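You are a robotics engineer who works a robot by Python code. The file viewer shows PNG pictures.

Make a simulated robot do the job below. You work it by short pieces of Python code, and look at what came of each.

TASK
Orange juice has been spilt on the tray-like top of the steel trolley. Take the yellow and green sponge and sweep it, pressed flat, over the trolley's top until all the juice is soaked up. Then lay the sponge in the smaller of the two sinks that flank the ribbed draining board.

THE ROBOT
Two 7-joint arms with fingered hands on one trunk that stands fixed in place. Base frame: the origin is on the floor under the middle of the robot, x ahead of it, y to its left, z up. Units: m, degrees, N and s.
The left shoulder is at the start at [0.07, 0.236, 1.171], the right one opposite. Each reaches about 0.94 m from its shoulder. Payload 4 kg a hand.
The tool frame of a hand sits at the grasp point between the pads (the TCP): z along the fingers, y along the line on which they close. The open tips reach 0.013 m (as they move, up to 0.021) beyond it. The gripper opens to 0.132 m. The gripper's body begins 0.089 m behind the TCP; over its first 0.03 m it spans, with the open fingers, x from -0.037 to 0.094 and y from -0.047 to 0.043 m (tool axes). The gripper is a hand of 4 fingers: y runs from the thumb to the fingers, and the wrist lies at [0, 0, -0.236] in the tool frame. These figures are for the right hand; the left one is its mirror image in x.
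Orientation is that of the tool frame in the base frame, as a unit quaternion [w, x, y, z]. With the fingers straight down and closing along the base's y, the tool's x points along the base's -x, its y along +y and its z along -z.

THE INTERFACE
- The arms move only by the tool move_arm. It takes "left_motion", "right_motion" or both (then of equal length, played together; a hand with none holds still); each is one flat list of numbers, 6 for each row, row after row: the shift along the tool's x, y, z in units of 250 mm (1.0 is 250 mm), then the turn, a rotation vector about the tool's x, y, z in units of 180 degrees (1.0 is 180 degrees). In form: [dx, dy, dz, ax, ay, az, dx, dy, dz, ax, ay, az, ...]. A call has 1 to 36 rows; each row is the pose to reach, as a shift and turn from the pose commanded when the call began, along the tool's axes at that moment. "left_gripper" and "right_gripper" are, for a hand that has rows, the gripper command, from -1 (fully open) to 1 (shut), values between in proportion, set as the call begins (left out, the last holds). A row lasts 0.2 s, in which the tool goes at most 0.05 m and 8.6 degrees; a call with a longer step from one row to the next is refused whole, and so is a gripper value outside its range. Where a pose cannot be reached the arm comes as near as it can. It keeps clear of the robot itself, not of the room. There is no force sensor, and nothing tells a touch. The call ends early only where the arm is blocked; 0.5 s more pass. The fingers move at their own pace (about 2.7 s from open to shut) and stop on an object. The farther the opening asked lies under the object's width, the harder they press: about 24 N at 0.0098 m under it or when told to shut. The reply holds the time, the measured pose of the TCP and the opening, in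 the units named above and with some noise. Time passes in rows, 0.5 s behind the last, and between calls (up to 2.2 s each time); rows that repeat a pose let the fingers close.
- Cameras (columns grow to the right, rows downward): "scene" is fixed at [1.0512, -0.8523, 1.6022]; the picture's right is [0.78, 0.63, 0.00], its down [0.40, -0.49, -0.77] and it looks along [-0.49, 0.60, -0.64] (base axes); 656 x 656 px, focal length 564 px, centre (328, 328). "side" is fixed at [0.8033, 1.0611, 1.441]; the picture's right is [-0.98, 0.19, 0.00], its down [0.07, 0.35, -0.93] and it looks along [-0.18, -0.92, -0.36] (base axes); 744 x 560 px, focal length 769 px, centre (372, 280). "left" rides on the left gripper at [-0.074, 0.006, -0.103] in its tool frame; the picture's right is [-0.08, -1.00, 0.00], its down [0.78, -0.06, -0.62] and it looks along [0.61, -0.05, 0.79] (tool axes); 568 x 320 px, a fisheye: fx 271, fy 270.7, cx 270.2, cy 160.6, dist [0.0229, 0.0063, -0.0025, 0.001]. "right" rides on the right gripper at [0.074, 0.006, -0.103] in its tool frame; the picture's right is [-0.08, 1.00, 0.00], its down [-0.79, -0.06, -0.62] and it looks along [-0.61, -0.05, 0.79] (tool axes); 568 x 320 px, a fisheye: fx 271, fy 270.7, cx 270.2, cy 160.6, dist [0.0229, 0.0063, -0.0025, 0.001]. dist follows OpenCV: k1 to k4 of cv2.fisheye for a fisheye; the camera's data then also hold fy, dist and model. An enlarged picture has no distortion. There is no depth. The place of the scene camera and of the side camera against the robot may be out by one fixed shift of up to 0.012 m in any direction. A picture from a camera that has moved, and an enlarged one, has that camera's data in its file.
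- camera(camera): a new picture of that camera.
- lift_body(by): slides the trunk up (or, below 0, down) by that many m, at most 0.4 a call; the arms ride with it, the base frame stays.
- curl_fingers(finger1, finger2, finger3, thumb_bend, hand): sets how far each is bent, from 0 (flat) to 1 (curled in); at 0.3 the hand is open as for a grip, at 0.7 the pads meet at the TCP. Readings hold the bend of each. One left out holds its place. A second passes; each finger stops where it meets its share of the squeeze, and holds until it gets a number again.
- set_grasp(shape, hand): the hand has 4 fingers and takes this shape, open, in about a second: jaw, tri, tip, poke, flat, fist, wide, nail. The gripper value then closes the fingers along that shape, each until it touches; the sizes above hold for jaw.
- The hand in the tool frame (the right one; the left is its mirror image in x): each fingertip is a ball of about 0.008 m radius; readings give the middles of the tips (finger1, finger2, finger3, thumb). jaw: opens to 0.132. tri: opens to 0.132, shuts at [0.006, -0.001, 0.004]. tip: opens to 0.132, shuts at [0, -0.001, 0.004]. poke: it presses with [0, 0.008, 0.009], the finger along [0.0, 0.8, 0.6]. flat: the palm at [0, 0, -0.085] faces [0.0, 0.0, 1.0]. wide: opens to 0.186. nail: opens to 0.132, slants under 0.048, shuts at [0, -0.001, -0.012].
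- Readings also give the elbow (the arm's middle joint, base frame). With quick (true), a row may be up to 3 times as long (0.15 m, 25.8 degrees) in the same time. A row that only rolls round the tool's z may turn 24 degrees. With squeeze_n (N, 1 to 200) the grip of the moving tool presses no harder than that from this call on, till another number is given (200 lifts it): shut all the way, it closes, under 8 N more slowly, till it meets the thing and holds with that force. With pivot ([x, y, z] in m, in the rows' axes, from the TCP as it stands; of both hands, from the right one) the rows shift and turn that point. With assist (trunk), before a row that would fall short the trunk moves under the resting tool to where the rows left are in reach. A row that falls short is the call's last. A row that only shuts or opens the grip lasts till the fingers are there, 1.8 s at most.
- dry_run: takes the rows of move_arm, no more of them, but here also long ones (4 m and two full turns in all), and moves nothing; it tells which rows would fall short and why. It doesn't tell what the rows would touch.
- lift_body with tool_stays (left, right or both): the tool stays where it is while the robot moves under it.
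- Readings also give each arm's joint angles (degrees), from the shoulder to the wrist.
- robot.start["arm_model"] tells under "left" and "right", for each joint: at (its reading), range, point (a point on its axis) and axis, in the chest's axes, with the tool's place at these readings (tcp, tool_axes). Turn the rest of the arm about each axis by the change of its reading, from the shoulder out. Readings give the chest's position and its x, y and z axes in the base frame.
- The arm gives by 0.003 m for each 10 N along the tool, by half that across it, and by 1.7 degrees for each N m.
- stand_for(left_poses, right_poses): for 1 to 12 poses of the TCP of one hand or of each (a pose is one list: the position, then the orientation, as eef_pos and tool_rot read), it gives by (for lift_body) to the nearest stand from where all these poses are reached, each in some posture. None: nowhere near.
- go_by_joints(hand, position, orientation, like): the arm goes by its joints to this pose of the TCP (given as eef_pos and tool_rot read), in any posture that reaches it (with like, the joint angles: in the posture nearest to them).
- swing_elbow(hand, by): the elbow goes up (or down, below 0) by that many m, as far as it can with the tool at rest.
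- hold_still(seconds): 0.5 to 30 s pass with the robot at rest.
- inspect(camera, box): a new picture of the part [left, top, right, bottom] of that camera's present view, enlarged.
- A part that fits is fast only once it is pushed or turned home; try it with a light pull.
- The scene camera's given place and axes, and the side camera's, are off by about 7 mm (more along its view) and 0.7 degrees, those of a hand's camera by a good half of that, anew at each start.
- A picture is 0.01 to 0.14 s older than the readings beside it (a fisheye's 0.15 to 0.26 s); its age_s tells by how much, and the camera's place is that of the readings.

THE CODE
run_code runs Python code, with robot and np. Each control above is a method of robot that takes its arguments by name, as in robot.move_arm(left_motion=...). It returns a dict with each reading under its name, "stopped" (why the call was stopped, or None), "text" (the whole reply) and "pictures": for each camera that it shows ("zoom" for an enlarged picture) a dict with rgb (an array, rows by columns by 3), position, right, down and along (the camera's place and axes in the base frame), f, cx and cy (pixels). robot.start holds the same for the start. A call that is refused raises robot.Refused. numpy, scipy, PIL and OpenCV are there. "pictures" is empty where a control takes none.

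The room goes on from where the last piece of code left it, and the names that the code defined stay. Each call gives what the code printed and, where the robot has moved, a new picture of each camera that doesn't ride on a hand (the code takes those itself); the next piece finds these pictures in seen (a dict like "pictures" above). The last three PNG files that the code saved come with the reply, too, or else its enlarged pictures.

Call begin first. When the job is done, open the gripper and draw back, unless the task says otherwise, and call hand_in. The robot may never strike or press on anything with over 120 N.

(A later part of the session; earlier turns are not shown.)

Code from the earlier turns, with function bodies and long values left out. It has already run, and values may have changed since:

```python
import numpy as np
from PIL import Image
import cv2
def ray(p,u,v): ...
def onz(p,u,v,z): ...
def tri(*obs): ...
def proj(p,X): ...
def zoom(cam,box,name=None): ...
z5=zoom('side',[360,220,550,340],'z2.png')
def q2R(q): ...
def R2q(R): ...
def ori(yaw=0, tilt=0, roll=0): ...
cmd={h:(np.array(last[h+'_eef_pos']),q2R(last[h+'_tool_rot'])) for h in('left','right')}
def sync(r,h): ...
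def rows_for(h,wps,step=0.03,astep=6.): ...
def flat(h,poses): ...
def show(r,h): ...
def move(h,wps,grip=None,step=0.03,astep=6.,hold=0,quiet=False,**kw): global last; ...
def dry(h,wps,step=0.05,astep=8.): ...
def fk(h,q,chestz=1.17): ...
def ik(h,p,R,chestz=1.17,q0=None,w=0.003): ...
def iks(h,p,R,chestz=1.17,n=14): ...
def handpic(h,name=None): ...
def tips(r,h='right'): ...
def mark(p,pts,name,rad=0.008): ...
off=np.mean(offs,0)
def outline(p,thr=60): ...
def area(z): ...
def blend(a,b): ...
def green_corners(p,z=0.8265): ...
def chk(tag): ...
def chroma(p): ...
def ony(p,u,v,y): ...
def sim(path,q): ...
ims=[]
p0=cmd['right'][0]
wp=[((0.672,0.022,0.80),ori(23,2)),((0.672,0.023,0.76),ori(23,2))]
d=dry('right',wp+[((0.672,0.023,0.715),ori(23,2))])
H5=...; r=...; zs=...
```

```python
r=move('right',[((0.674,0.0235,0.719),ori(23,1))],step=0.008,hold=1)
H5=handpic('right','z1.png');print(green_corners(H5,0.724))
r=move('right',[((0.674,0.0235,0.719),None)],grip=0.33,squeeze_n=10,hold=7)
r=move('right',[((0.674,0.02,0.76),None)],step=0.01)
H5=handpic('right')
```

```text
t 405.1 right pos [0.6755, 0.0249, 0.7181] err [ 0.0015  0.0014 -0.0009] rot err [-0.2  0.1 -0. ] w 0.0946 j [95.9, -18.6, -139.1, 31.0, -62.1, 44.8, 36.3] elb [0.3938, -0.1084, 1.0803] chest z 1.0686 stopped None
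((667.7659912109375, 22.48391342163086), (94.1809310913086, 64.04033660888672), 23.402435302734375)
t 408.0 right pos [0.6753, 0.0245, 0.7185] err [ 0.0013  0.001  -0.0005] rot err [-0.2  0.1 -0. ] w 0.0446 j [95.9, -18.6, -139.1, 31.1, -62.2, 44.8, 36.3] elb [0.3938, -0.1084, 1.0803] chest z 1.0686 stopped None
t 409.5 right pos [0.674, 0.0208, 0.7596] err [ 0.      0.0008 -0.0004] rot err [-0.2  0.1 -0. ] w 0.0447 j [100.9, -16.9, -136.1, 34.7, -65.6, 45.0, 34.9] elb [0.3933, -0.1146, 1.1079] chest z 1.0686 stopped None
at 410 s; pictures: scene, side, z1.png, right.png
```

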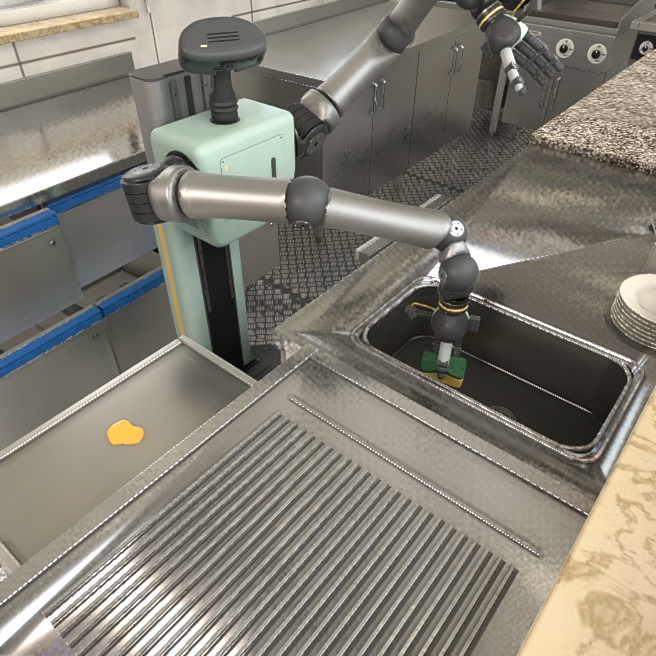

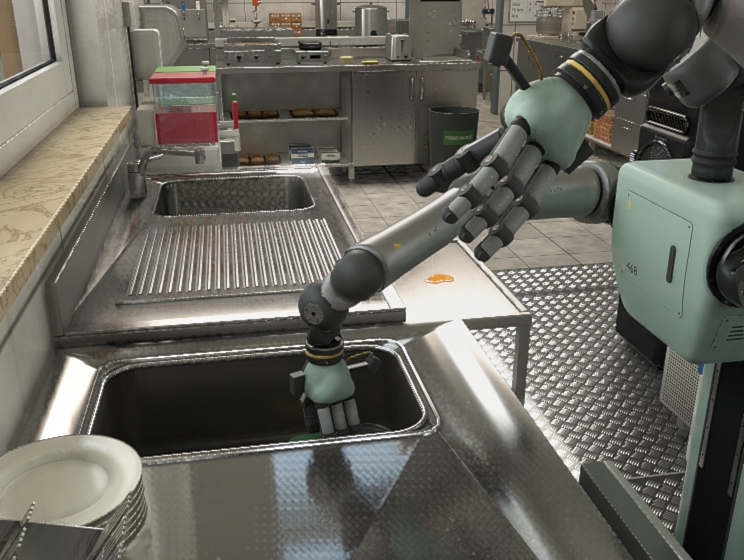

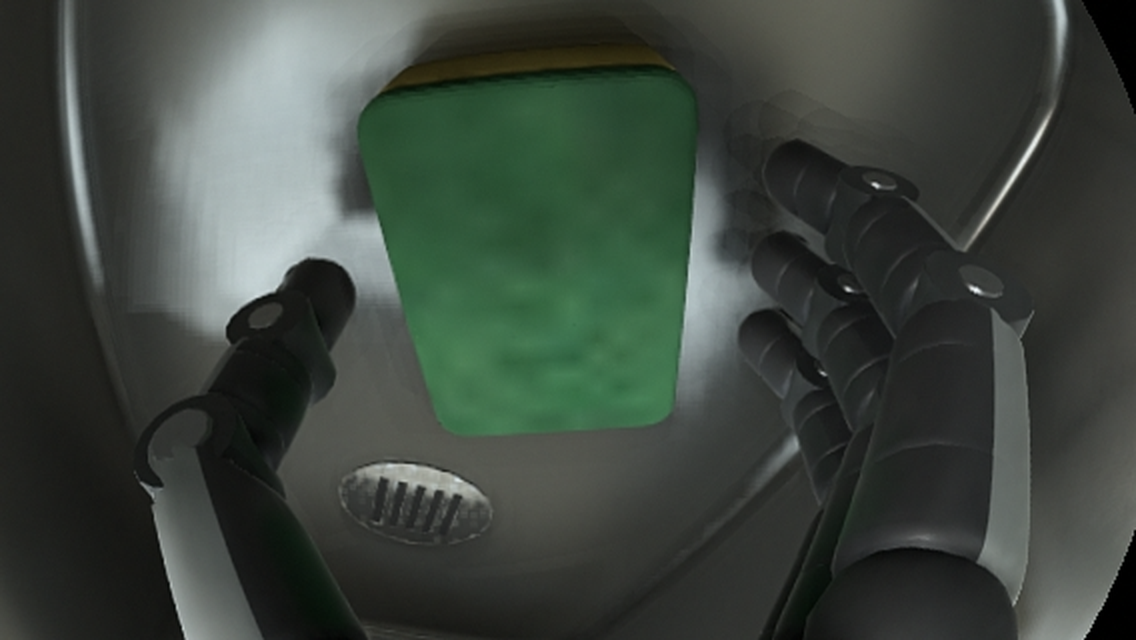

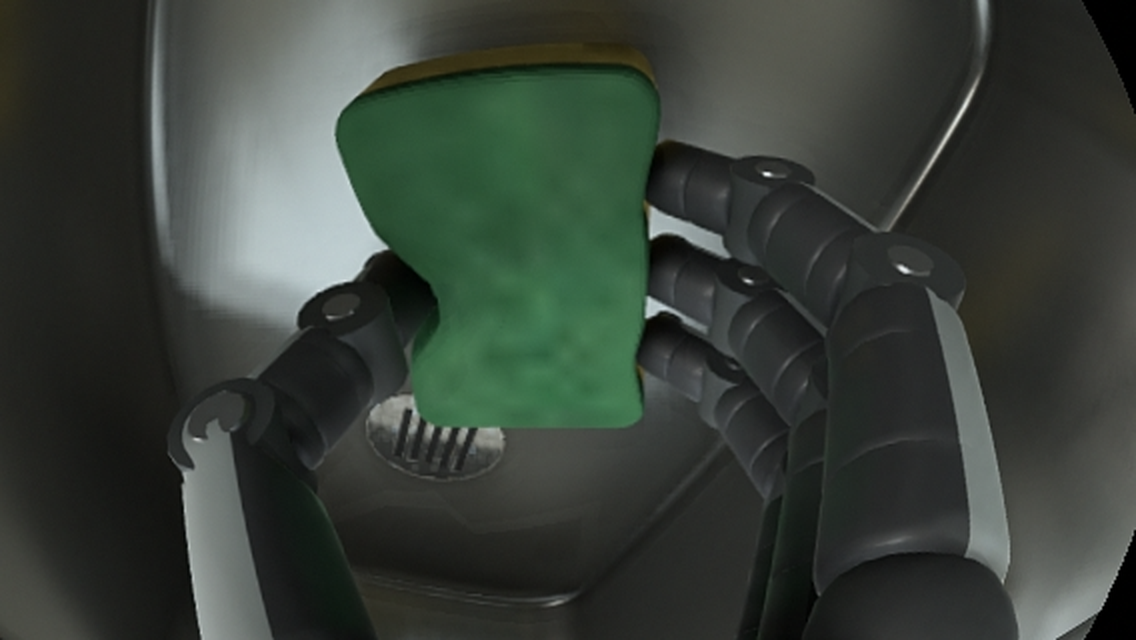

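```python
r=robot.lift_body(by=0.12);sync(r,'right');sync(r,'left');show(r,'right')
def safe(h,wp,**k):
    poses=rows_for(h,wp,0.05,8.)
    d=robot.dry_run(**{h+'_motion':flat(h,poses[:36])})
    if 'every row' not in d['text']: raise RuntimeError(d['text'])
    return move(h,wp,**k)
r=safe('right',[((0.665,0.0,0.96),ori(18,8)),((0.58,-0.17,1.0),ori(8,10))],step=0.022)
r=robot.lift_body(by=0.2,tool_stays='both');show(r,'right')
r=safe('right',[((0.48,-0.30,1.02),ori(3,8)),((0.37,-0.42,0.98),ori(0,0)),((0.334,-0.46,0.86),ori(0,0))],step=0.025)
r=move('right',[((0.334,-0.46,0.8165),None)],step=0.008)
wp=[]
for i in range(3): wp+=[((0.334,-0.66,0.8165),None),((0.334,-0.455,0.8165),None)]
r=move('right',wp,step=0.01)
a=chk('after wring');Image.fromarray(a['rgb']).save('z1.png')
H3=handpic('right')
```

```text
t 411.6 right pos [0.6757, 0.0203, 0.8791] err [0. 0. 0.] rot err [0. 0. 0.] w 0.045 j [101.4, -16.6, -136.4, 35.8, -64.8, 45.2, 35.8] elb [0.3968, -0.1179, 1.2313] chest z 1.1873 stopped None
t 415.4 right pos [0.5765, -0.17, 0.9984] err [-0.0035  0.     -0.0016] rot err [0.4 0.  0.2] w 0.0451 j [123.3, 32.4, -116.3, 101.5, -71.3, 17.1, 59.5] elb [0.3321, -0.3984, 1.3428] chest z 1.1877 stopped None
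t 418.9 right pos [0.579, -0.1686, 0.9983] err [-0.001   0.0014 -0.0017] rot err [0.4 0.  0.2] w 0.0451 j [103.7, 30.0, -124.8, 98.5, -55.2, -0.8, 59.1] elb [0.3788, -0.3856, 1.4401] chest z 1.3846 stopped None
t 423.4 right pos [0.3325, -0.4619, 0.8567] err [-0.0015 -0.0019 -0.0033] rot err [ 0.1 -0.1  0.1] w 0.0451 j [87.7, 80.6, -130.7, 109.3, -48.5, -13.4, 23.6] elb [0.151, -0.5735, 1.3584] chest z 1.3822 stopped None
t 425.1 right pos [0.3329, -0.4593, 0.8147] err [-0.0011  0.0007 -0.0018] rot err [ 0.1 -0.2  0.1] w 0.0452 j [76.1, 76.5, -125.4, 103.9, -42.0, -13.6, 22.2] elb [0.1698, -0.5661, 1.338] chest z 1.3798 stopped None
t 451.9 right pos [0.3324, -0.4585, 0.8145] err [-0.0016 -0.0035 -0.002 ] rot err [-0.2 -0.1  0. ] w 0.0453 j [64.1, 76.7, -112.2, 102.9, -44.0, -15.4, 20.9] elb [0.1624, -0.5665, 1.331] chest z 1.3885 stopped None
after wring (45480, array([251.5, 163. ,  38.9]))
at 452 s; pictures: scene, side, z1.png, right.png
```

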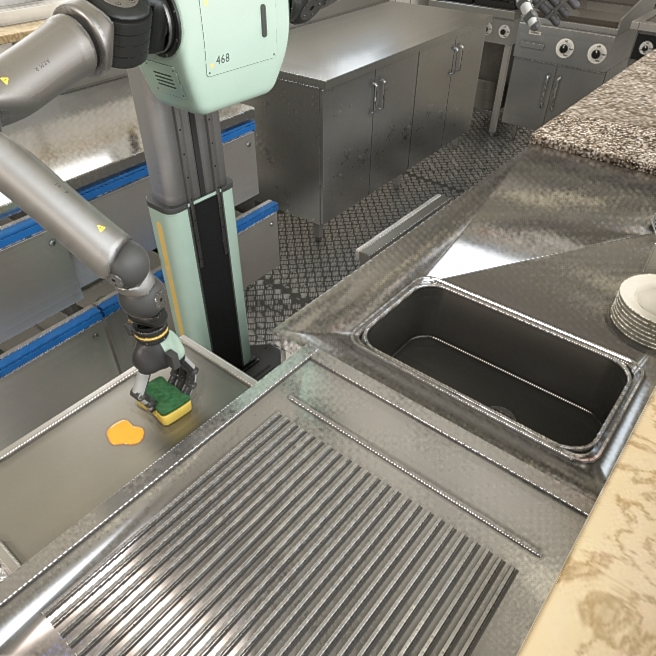

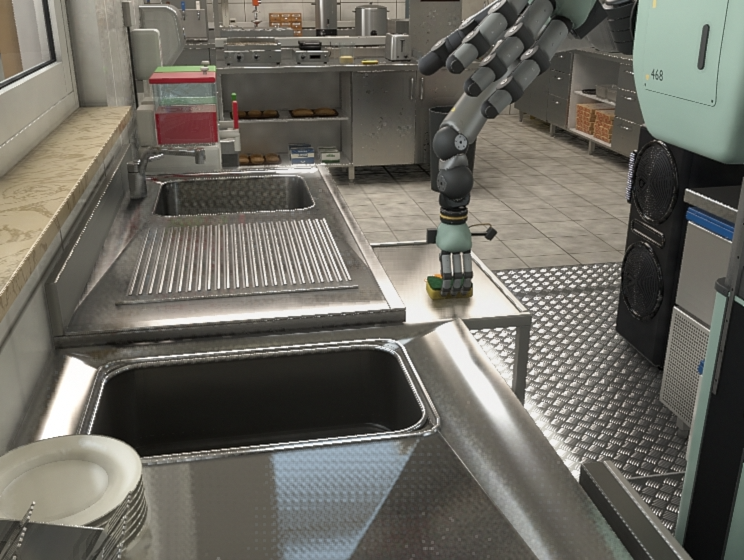

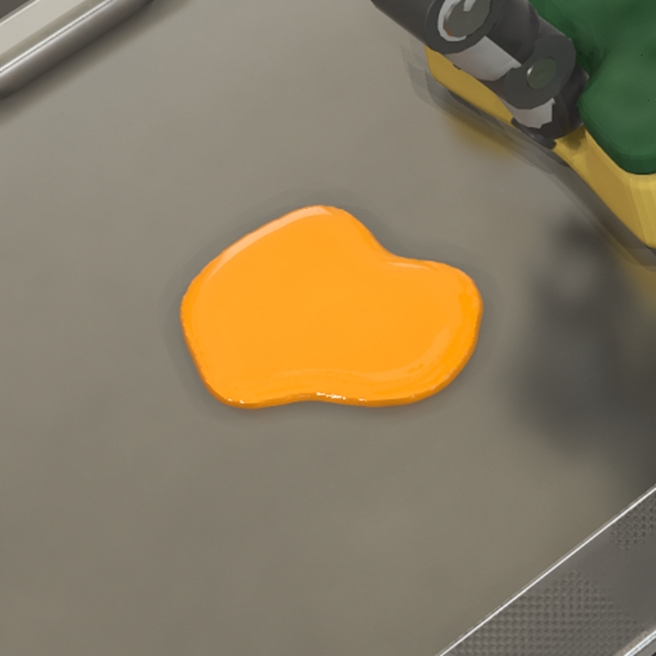

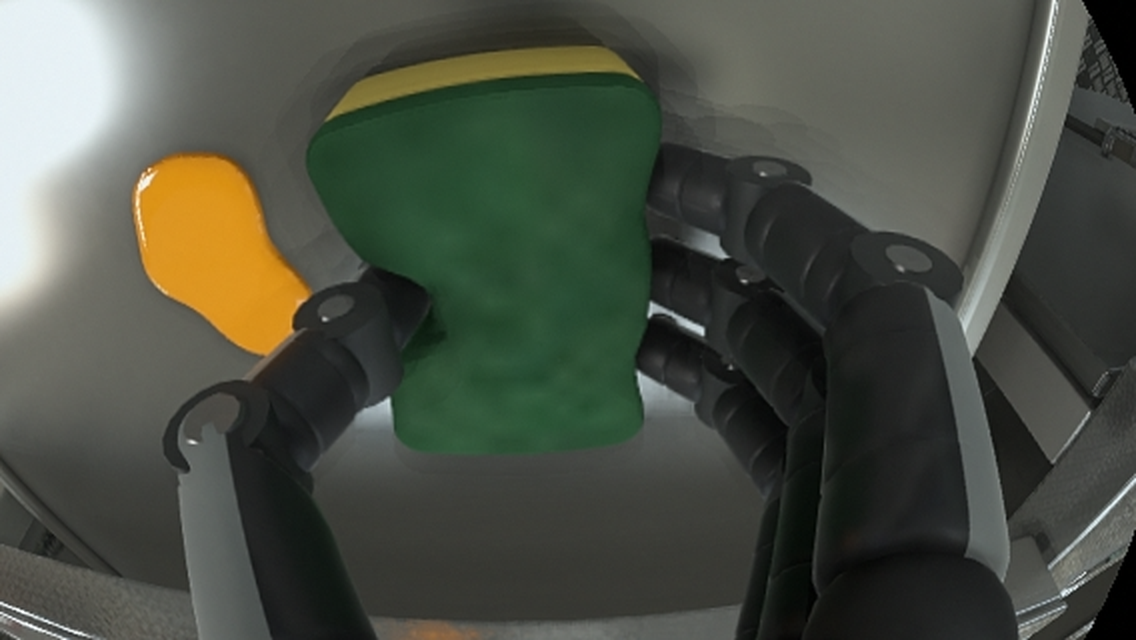

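```python
r=move('right',[((0.336,-0.56,0.8165),None),((0.336,-0.56,0.824),None)],step=0.01)
r=move('right',[((0.336,-0.56,0.824),None)],grip=-0.35,hold=4)
r=move('right',[((0.336,-0.56,0.875),None)],step=0.012,hold=2)
# re-anchor my record of the commanded pose in free air
d=robot.dry_run(right_motion=[0.0]*6);print(d['text']);print(tips(r).round(4))
sync(r,'right')
H4=handpic('right','z1.png');g=green_corners(H4);print(g)
gx,gy=g[0][0]/1000+0.006,g[0][1]/1000-0.001
r=safe('right',[((gx,gy,0.865),ori(-90,0))],astep=7,grip=0.27)
r=move('right',[((gx,gy,0.845),None)],step=0.01,hold=1)
zq=zoom('scene',[70,370,190,490],'z2.png')
zb=zoom('side',[395,240,485,308],'z3.png')
```

```text
t 455.3 right pos [0.3341, -0.5596, 0.8216] err [-0.0019  0.0004 -0.0024] rot err [ 0.  -0.1  0. ] w 0.045 j [63.4, 81.3, -110.1, 90.2, -43.2, -4.0, 7.8] elb [0.1382, -0.5753, 1.3414] chest z 1.3879 stopped None
t 457.3 right pos [0.3341, -0.5593, 0.8211] err [-0.0019  0.0007 -0.0029] rot err [0.1 0.  0. ] w 0.0881 j [63.3, 81.2, -110.1, 90.1, -43.2, -4.0, 7.8] elb [0.1398, -0.5735, 1.3409] chest z 1.3879 stopped None
t 458.8 right pos [0.336, -0.5593, 0.8717] err [ 0.      0.0007 -0.0033] rot err [ 0.1 -0.1  0. ] w 0.0881 j [67.5, 86.9, -105.8, 96.2, -51.7, -5.0, 7.6] elb [0.1129, -0.5808, 1.3635] chest z 1.3879 stopped None
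every row is in reach
right fingertips at the last pose, as now bent (base frame): [[0.311, -0.507, 0.867], [0.334, -0.508, 0.867], [0.357, -0.507, 0.867], [0.335, -0.614, 0.868]]
[[ 0.313  -0.5055  0.8656]
 [ 0.3356 -0.5074  0.8665]
 [ 0.3594 -0.5067  0.8669]
 [ 0.335  -0.6131  0.8678]]
((328.47283935546875, -561.0210571289062), (64.51514434814453, 94.28511047363281), 89.91161346435547)
t 461.9 right pos [0.3321, -0.5627, 0.8646] err [-0.0024 -0.0007 -0.0004] rot err [ 0.   0.2 -0.2] w 0.0483 j [60.7, 86.5, -99.8, 95.1, -51.2, -4.9, 97.3] elb [0.113, -0.5823, 1.3602] chest z 1.3879 stopped None
t 462.9 right pos [0.3324, -0.5632, 0.8451] err [-0.0021 -0.0012  0.0001] rot err [ 0.1  0.1 -0. ] w 0.0483 j [58.6, 84.1, -100.7, 92.4, -48.1, -4.6, 96.8] elb [0.1229, -0.5797, 1.3485] chest z 1.3879 stopped None
at 463 s; pictures: scene, side, z1.png, z2.png, z3.png
```

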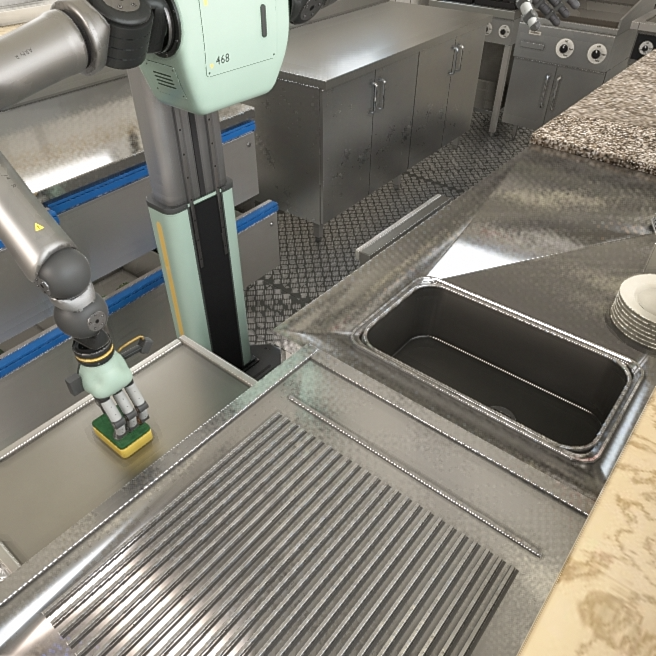

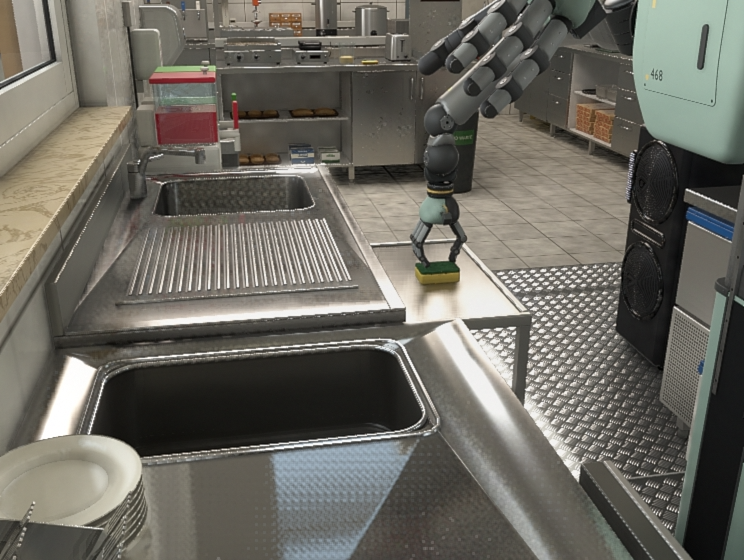

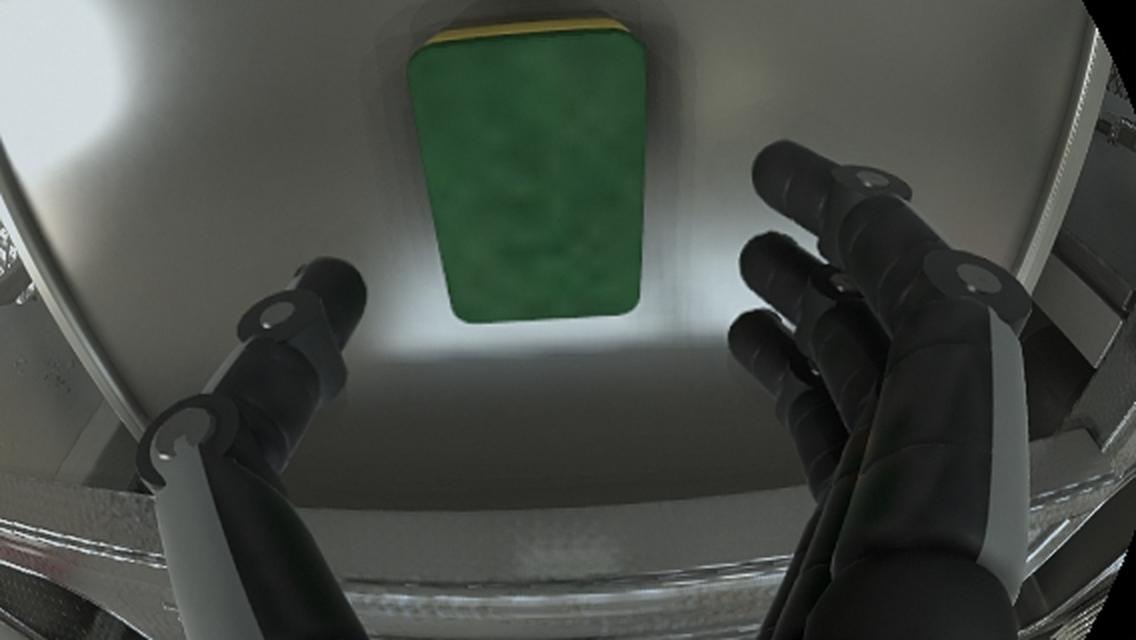

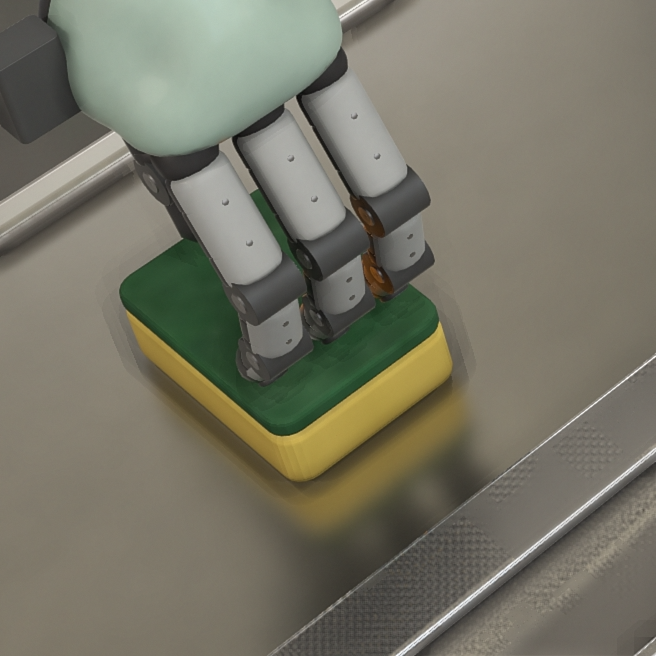

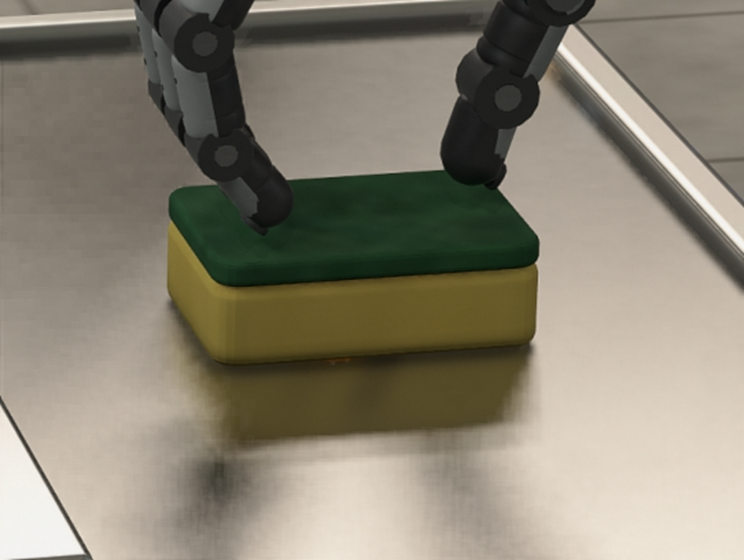

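```python
def trolley():
    z=zoom('side',[360,220,550,340]);out=[]
    for (y0,y1,x0,x1) in [(395,475,600,700),(110,145,365,420)]:
        t=cv2.cvtColor(z5['rgb'][y0:y1,x0:x1],cv2.COLOR_RGB2GRAY);s=cv2.cvtColor(z['rgb'][y0-40:y1+40,x0-40:x1+40],cv2.COLOR_RGB2GRAY)
        m=cv2.matchTemplate(cv2.Laplacian(cv2.GaussianBlur(s,(0,0),2),cv2.CV_32F),cv2.Laplacian(cv2.GaussianBlur(t,(0,0),2),cv2.CV_32F),cv2.TM_CCOEFF_NORMED);_,v,_,l=cv2.minMaxLoc(m)
        u0,v0=(x0+x1)/2,(y0+y1)/2
        out.append(((onz(z,u0+l[0]-40,v0+l[1]-40,0.805)-onz(z,u0,v0,0.805))[:2].round(4),round(v,2)))
    return out
print(trolley())
X0=0.337
for z,amp in ((0.828,0.045),(0.822,0.04),(0.816,0.025)):
    r=move('right',[((X0,-0.561,0.84),None),((X0,-0.561,z),None)],step=0.005,hold=1)
    r=move('right',[((X0-amp,-0.561,z),None),((X0+amp,-0.561,z),None),((X0-amp,-0.561,z),None),((X0+0.004,-0.561,z),None)],step=0.01)
    zb=zoom('side',[395,240,485,308],'z2.png')
    r=move('right',[((X0,-0.561,0.832),None)],step=0.005,quiet=True)
    r=move('right',[((X0,-0.48,0.832),None)],step=0.012,quiet=True)
    a=chk(z);T_=trolley();print(T_)
    Image.fromarray(a['rgb']).save('z1.png')
    if max(np.linalg.norm(t[0]) for t in T_)>0.018 or z<0.817: break
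    r=move('right',[((X0,-0.564,0.832),None)],step=0.012,quiet=True)
```

```text
[(array([ 0.0021, -0.003 ]), 0.55), (array([ 0.016 , -0.0031]), 0.54)]
t 464.1 right pos [0.3364, -0.5608, 0.8316] err [-0.0006  0.0002  0.0036] rot err [ 0.  -0.2 -0. ] w 0.0481 j [57.1, 82.3, -101.1, 90.4, -46.1, -4.5, 96.8] elb [0.1337, -0.5781, 1.3386] chest z 1.3882 stopped None
t 470.2 right pos [0.3383, -0.5604, 0.8304] err [-0.0027  0.0006  0.0024] rot err [ 0.   0.3 -0. ] w 0.0481 j [53.0, 81.8, -96.1, 89.8, -47.4, -4.8, 96.5] elb [0.1322, -0.5718, 1.3362] chest z 1.3881 stopped None
0.828 (45429, array([247.5, 157. ,  35.3]))
[(array([ 0.0021, -0.003 ]), 0.55), (array([0.0053, 0.0012]), 0.33)]
t 476.5 right pos [0.3377, -0.5612, 0.827] err [ 0.0007 -0.0002  0.005 ] rot err [-0.1 -0.2 -0. ] w 0.0484 j [54.8, 81.9, -98.9, 89.8, -45.8, -4.6, 96.6] elb [0.1319, -0.5789, 1.3384] chest z 1.3874 stopped None
t 481.9 right pos [0.3355, -0.5612, 0.8255] err [-0.0055 -0.0002  0.0035] rot err [-0.2  0.5 -0.1] w 0.0483 j [56.7, 81.5, -100.7, 89.5, -46.7, -4.3, 96.9] elb [0.1314, -0.5748, 1.3342] chest z 1.3854 stopped None
0.822 (45442, array([247.7, 157.2,  35.2]))
[(array([ 0.0021, -0.003 ]), 0.55), (array([0.0059, 0.0033]), 0.34)]
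t 488.6 right pos [0.3361, -0.5621, 0.8228] err [-0.0009 -0.0011  0.0068] rot err [-0.2 -0.2 -0. ] w 0.0474 j [56.4, 81.2, -101.6, 89.1, -44.8, -4.3, 96.8] elb [0.136, -0.5751, 1.3356] chest z 1.3877 stopped None
t 492.3 right pos [0.3406, -0.5616, 0.821] err [-0.0004 -0.0006  0.005 ] rot err [-0.2 -0.  -0. ] w 0.0495 j [54.4, 80.7, -98.7, 88.3, -45.9, -4.3, 96.5] elb [0.1341, -0.57, 1.3314] chest z 1.3877 stopped None
0.816 (45440, array([247.4, 156.8,  35.2]))
[(array([ 0.0016, -0.0029]), 0.6), (array([0.0223, 0.0111]), 0.27)]
at 495 s; pictures: scene, side, z2.png, z1.png
```

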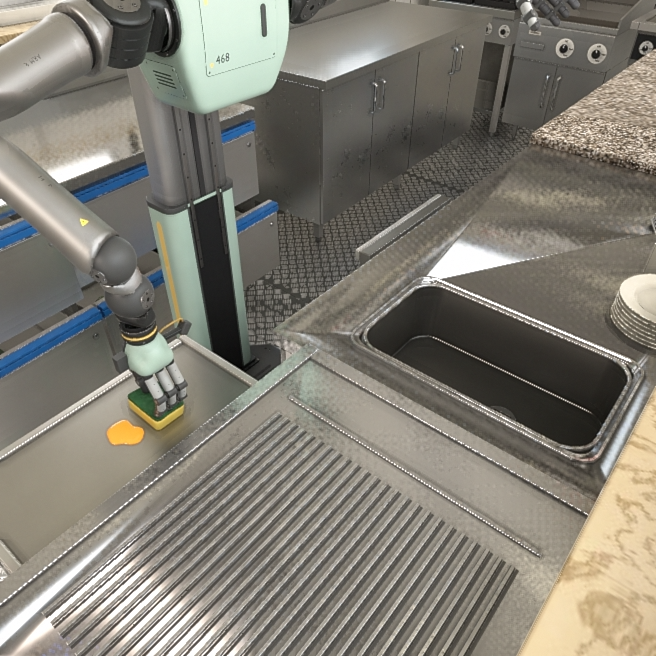

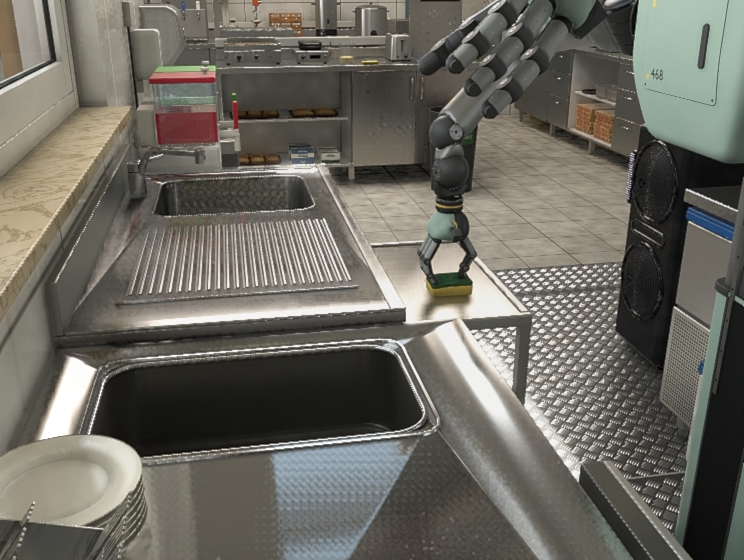

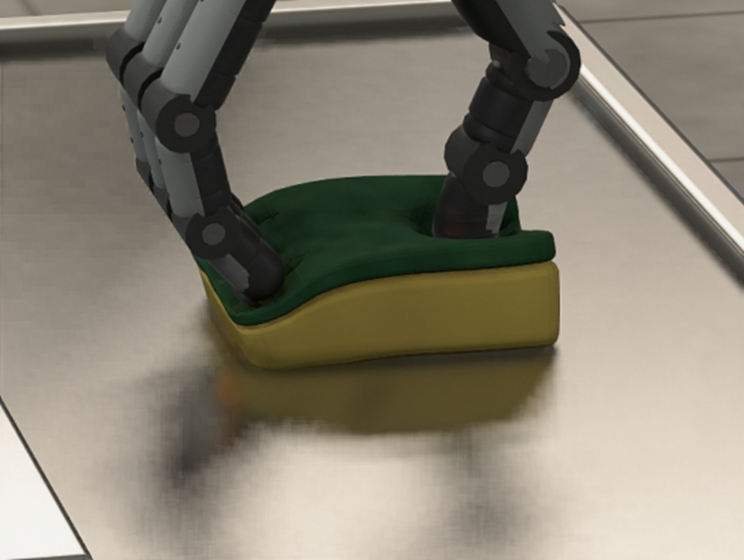

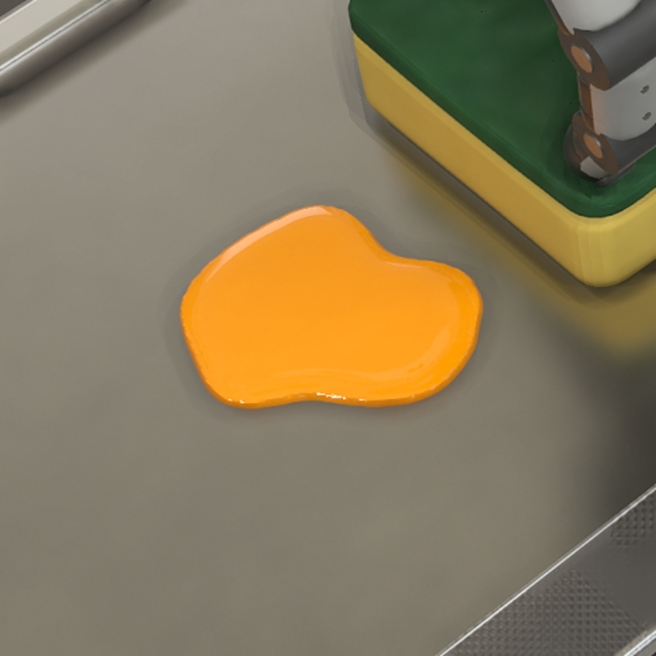

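```python
r=move('right',[((X0,-0.48,0.885),None)],step=0.012)
r=robot.set_grasp(shape='tip',hand='right');print(r['right_fingertips'],r['right_grip_width'])
H4=handpic('right','z1.png');g=green_corners(H4);print(g)
zq=zoom('scene',[90,340,220,470],'z2.png')
dry('right',[((X0,-0.48,0.87),ori(-90,-45)),((X0,-0.48,0.816),ori(-90,-45)),((X0,-0.48,0.87),ori(-90,-45)),((X0,-0.505,0.87),ori(-90,45)),((X0,-0.505,0.83),ori(-90,45))])
dry('right',[((X0,-0.505,0.88),ori(-90,-55)),((X0,-0.505,0.83),ori(-90,-55)),((X0,-0.505,0.87),ori(-90,35)),((X0,-0.55,0.815),ori(-90,35))])
```

```text
t 496.8 right pos [0.3352, -0.4789, 0.884] err [-0.0018  0.0011 -0.001 ] rot err [ 0.  -0.  -0.2] w 0.0483 j [60.2, 85.2, -95.9, 108.8, -56.4, -13.1, 109.8] elb [0.1212, -0.5821, 1.355] chest z 1.3883 stopped None
[[0.0235, 0.0984, -0.0084], [0.0005, 0.0731, 0.0053], [-0.0229, 0.0967, -0.0071], [-0.0009, -0.0728, 0.0044]] 0.1312
((330.7763366699219, -476.2800598144531), (65.3090591430664, 94.64453125), 88.9923324584961)
23 every row is in reach
right fingertips at the last pose, as now bent (base frame): [[0.433, -0.483, 0.82], [0.408, -0.509, 0.827], [0.432, -0.516, 0.852], [0.262, -0.509, 0.827]]
22 every row is in reach
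right fingertips at the last pose, as now bent (base frame): [[0.434, -0.527, 0.809], [0.409, -0.553, 0.811], [0.433, -0.565, 0.835], [0.263, -0.553, 0.811]]
at 498 s; pictures: scene, side, z1.png, z2.png
```

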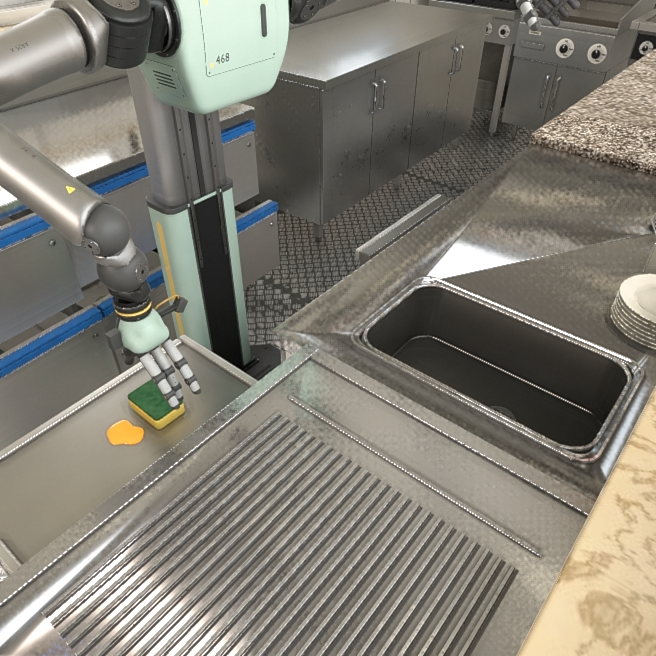

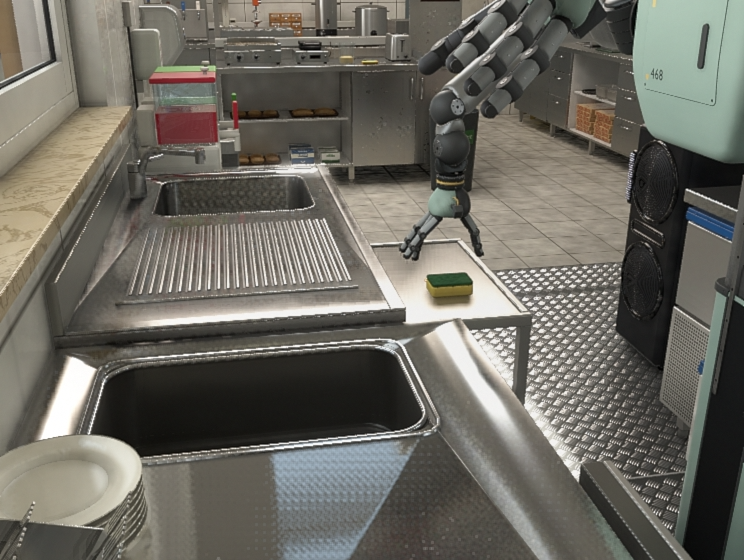

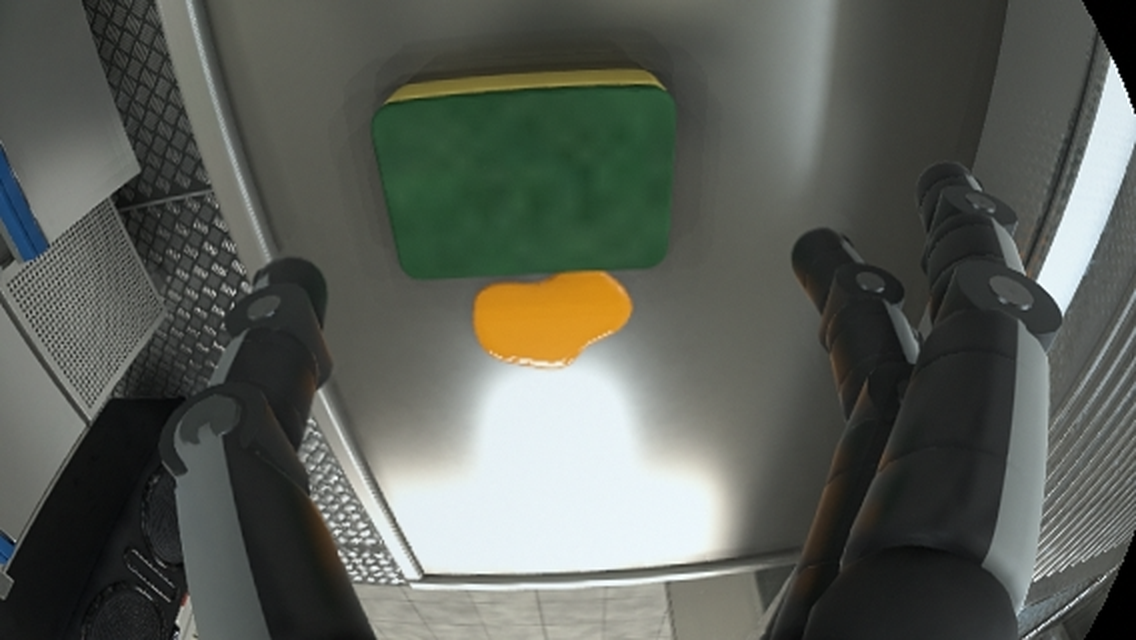

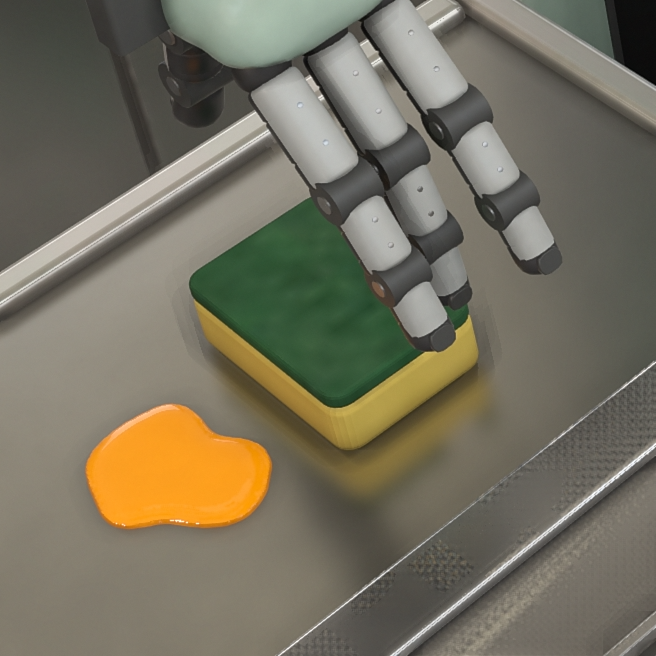

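```python
r=move('right',[((0.333,-0.4855,0.87),ori(-91,-44))],astep=6)
r=move('right',[((0.333,-0.4855,0.8205),None)],step=0.008,hold=1)
print(tips(r).round(4))
r=move('right',[((0.333,-0.4855,0.8205),None)],grip=-0.12,hold=7)
print(tips(r).round(4))
zq=zoom('scene',[90,340,220,470],'z1.png')
r=move('right',[((0.333,-0.4855,0.87),None)],step=0.01)
zb=zoom('side',[390,225,510,315],'z2.png')
H4=handpic('right')
```

```text
t 500.0 right pos [0.3321, -0.487, 0.869] err [-0.0009 -0.0015 -0.001 ] rot err [ 0.1 -0.1  0.1] w 0.1319 j [51.0, 77.8, -99.3, 69.5, -45.6, 51.5, 84.9] elb [0.1461, -0.5683, 1.3232] chest z 1.3897 stopped None
t 501.8 right pos [0.3313, -0.4876, 0.8195] err [-0.0017 -0.0021 -0.001 ] rot err [ 0.1 -0.   0. ] w 0.1319 j [47.4, 70.6, -103.8, 60.5, -36.6, 55.4, 87.6] elb [0.1727, -0.5531, 1.2847] chest z 1.3897 stopped None
[[ 0.4316 -0.4796  0.843 ]
 [ 0.4056 -0.4853  0.8157]
 [ 0.4339 -0.5141  0.8118]
 [ 0.2557 -0.4839  0.8171]]
t 504.7 right pos [0.3316, -0.486, 0.8185] err [-0.0014 -0.0005 -0.002 ] rot err [ 0.1 -0.   0. ] w 0.064 j [47.5, 70.7, -103.8, 60.6, -36.7, 55.4, 87.6] elb [0.1738, -0.5538, 1.286] chest z 1.3897 stopped None
[[ 0.4229 -0.4736  0.8367]
 [ 0.37   -0.4828  0.8146]
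 [ 0.4214 -0.5042  0.8034]
 [ 0.2893 -0.4835  0.816 ]]
t 506.2 right pos [0.3332, -0.4858, 0.8705] err [ 0.0002 -0.0003  0.0005] rot err [ 0.  -0.1 -0. ] w 0.0704 j [53.7, 77.8, -102.6, 69.9, -44.3, 51.8, 86.0] elb [0.1528, -0.5693, 1.3222] chest z 1.3897 stopped None
at 506 s; pictures: scene, side, z1.png, z2.png, right.png
```

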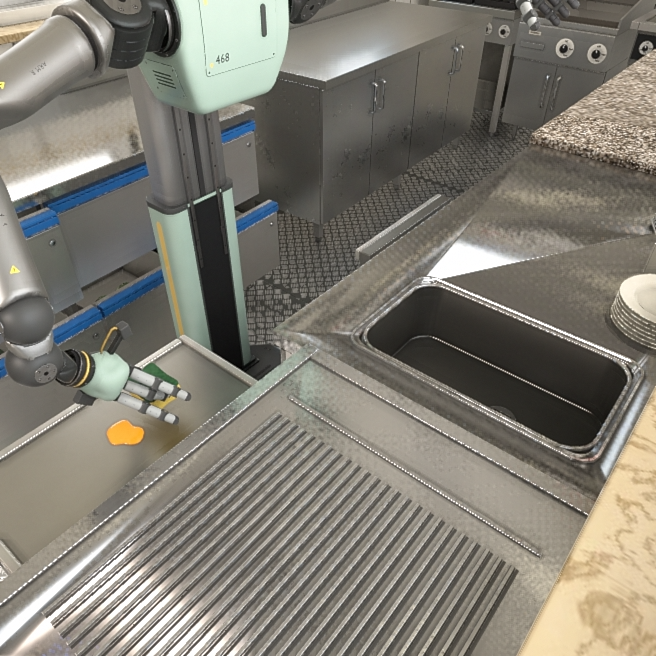

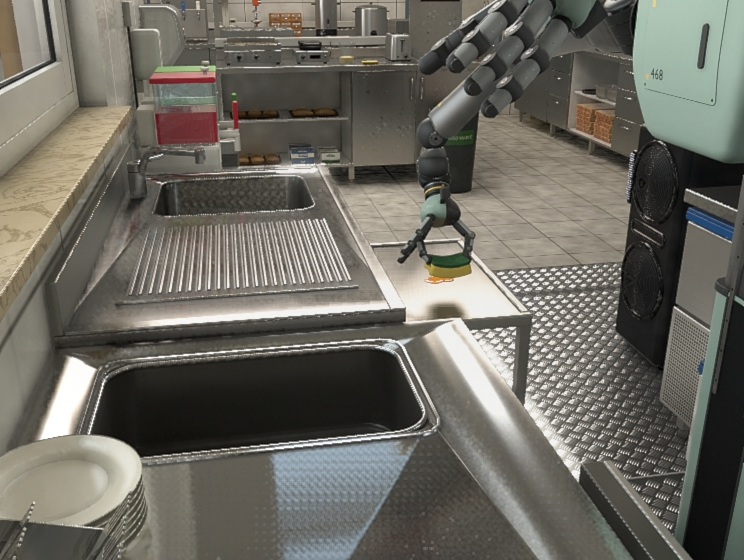

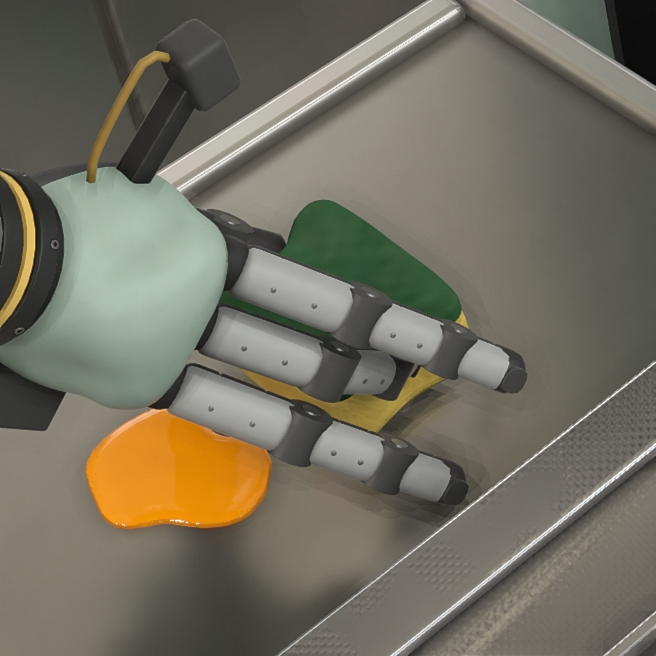

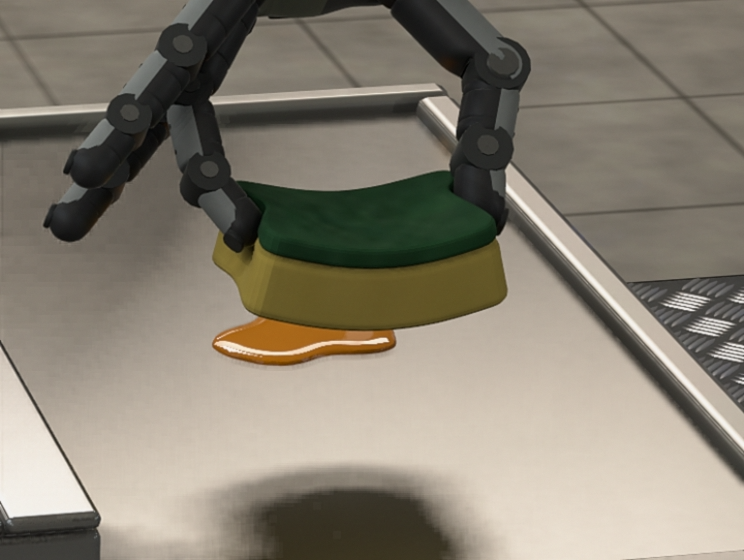

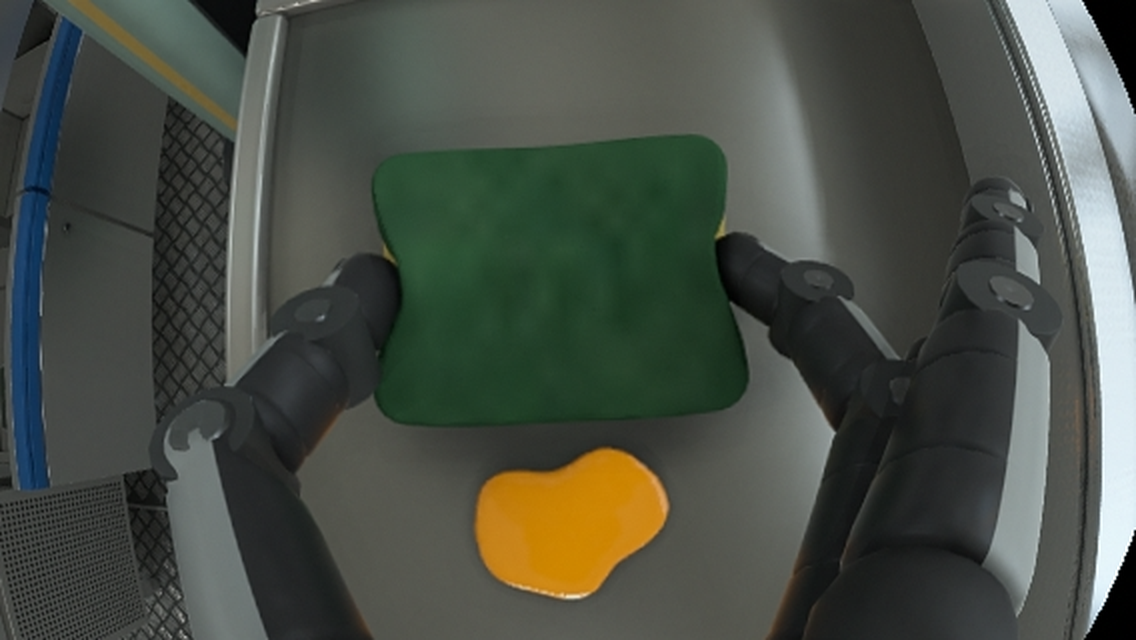

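```python
r=move('right',[((0.333,-0.4855,0.87),None)],grip=-0.19,hold=2)
r=move('right',[((0.333,-0.505,0.875),ori(-91,46))],astep=5)
r=move('right',[((0.333,-0.505,0.838),None)],step=0.008,hold=1)
print(tips(r).round(4))
zq=zoom('scene',[70,340,220,490],'z1.png')
zb=zoom('side',[390,225,510,315],'z2.png')
H4=handpic('right')
```

```text
t 507.7 right pos [0.3332, -0.4857, 0.8702] err [ 0.0002 -0.0002  0.0002] rot err [ 0.  -0.   0.2] w 0.0742 j [53.7, 77.7, -102.7, 69.8, -44.3, 52.0, 86.0] elb [0.1477, -0.5676, 1.3212] chest z 1.3897 stopped None
t 512.0 right pos [0.3319, -0.5053, 0.8758] err [-0.0011 -0.0003  0.0008] rot err [ 0.3 -0.3  0.1] w 0.0783 j [79.8, 42.9, -140.4, 105.3, -83.7, -38.3, 171.7] elb [0.3306, -0.4559, 1.318] chest z 1.3883 stopped None
t 513.9 right pos [0.3314, -0.5071, 0.838] err [-0.0016 -0.0021  0.    ] rot err [ 0.  -0.   0.1] w 0.0783 j [74.3, 40.3, -139.7, 98.2, -79.2, -38.9, 168.5] elb [0.3296, -0.4474, 1.2895] chest z 1.388 stopped None
[[ 0.4316 -0.4851  0.8285]
 [ 0.3793 -0.5116  0.834 ]
 [ 0.4325 -0.5164  0.8624]
 [ 0.2851 -0.5088  0.8352]]
at 514 s; pictures: scene, side, z1.png, z2.png, right.png
```

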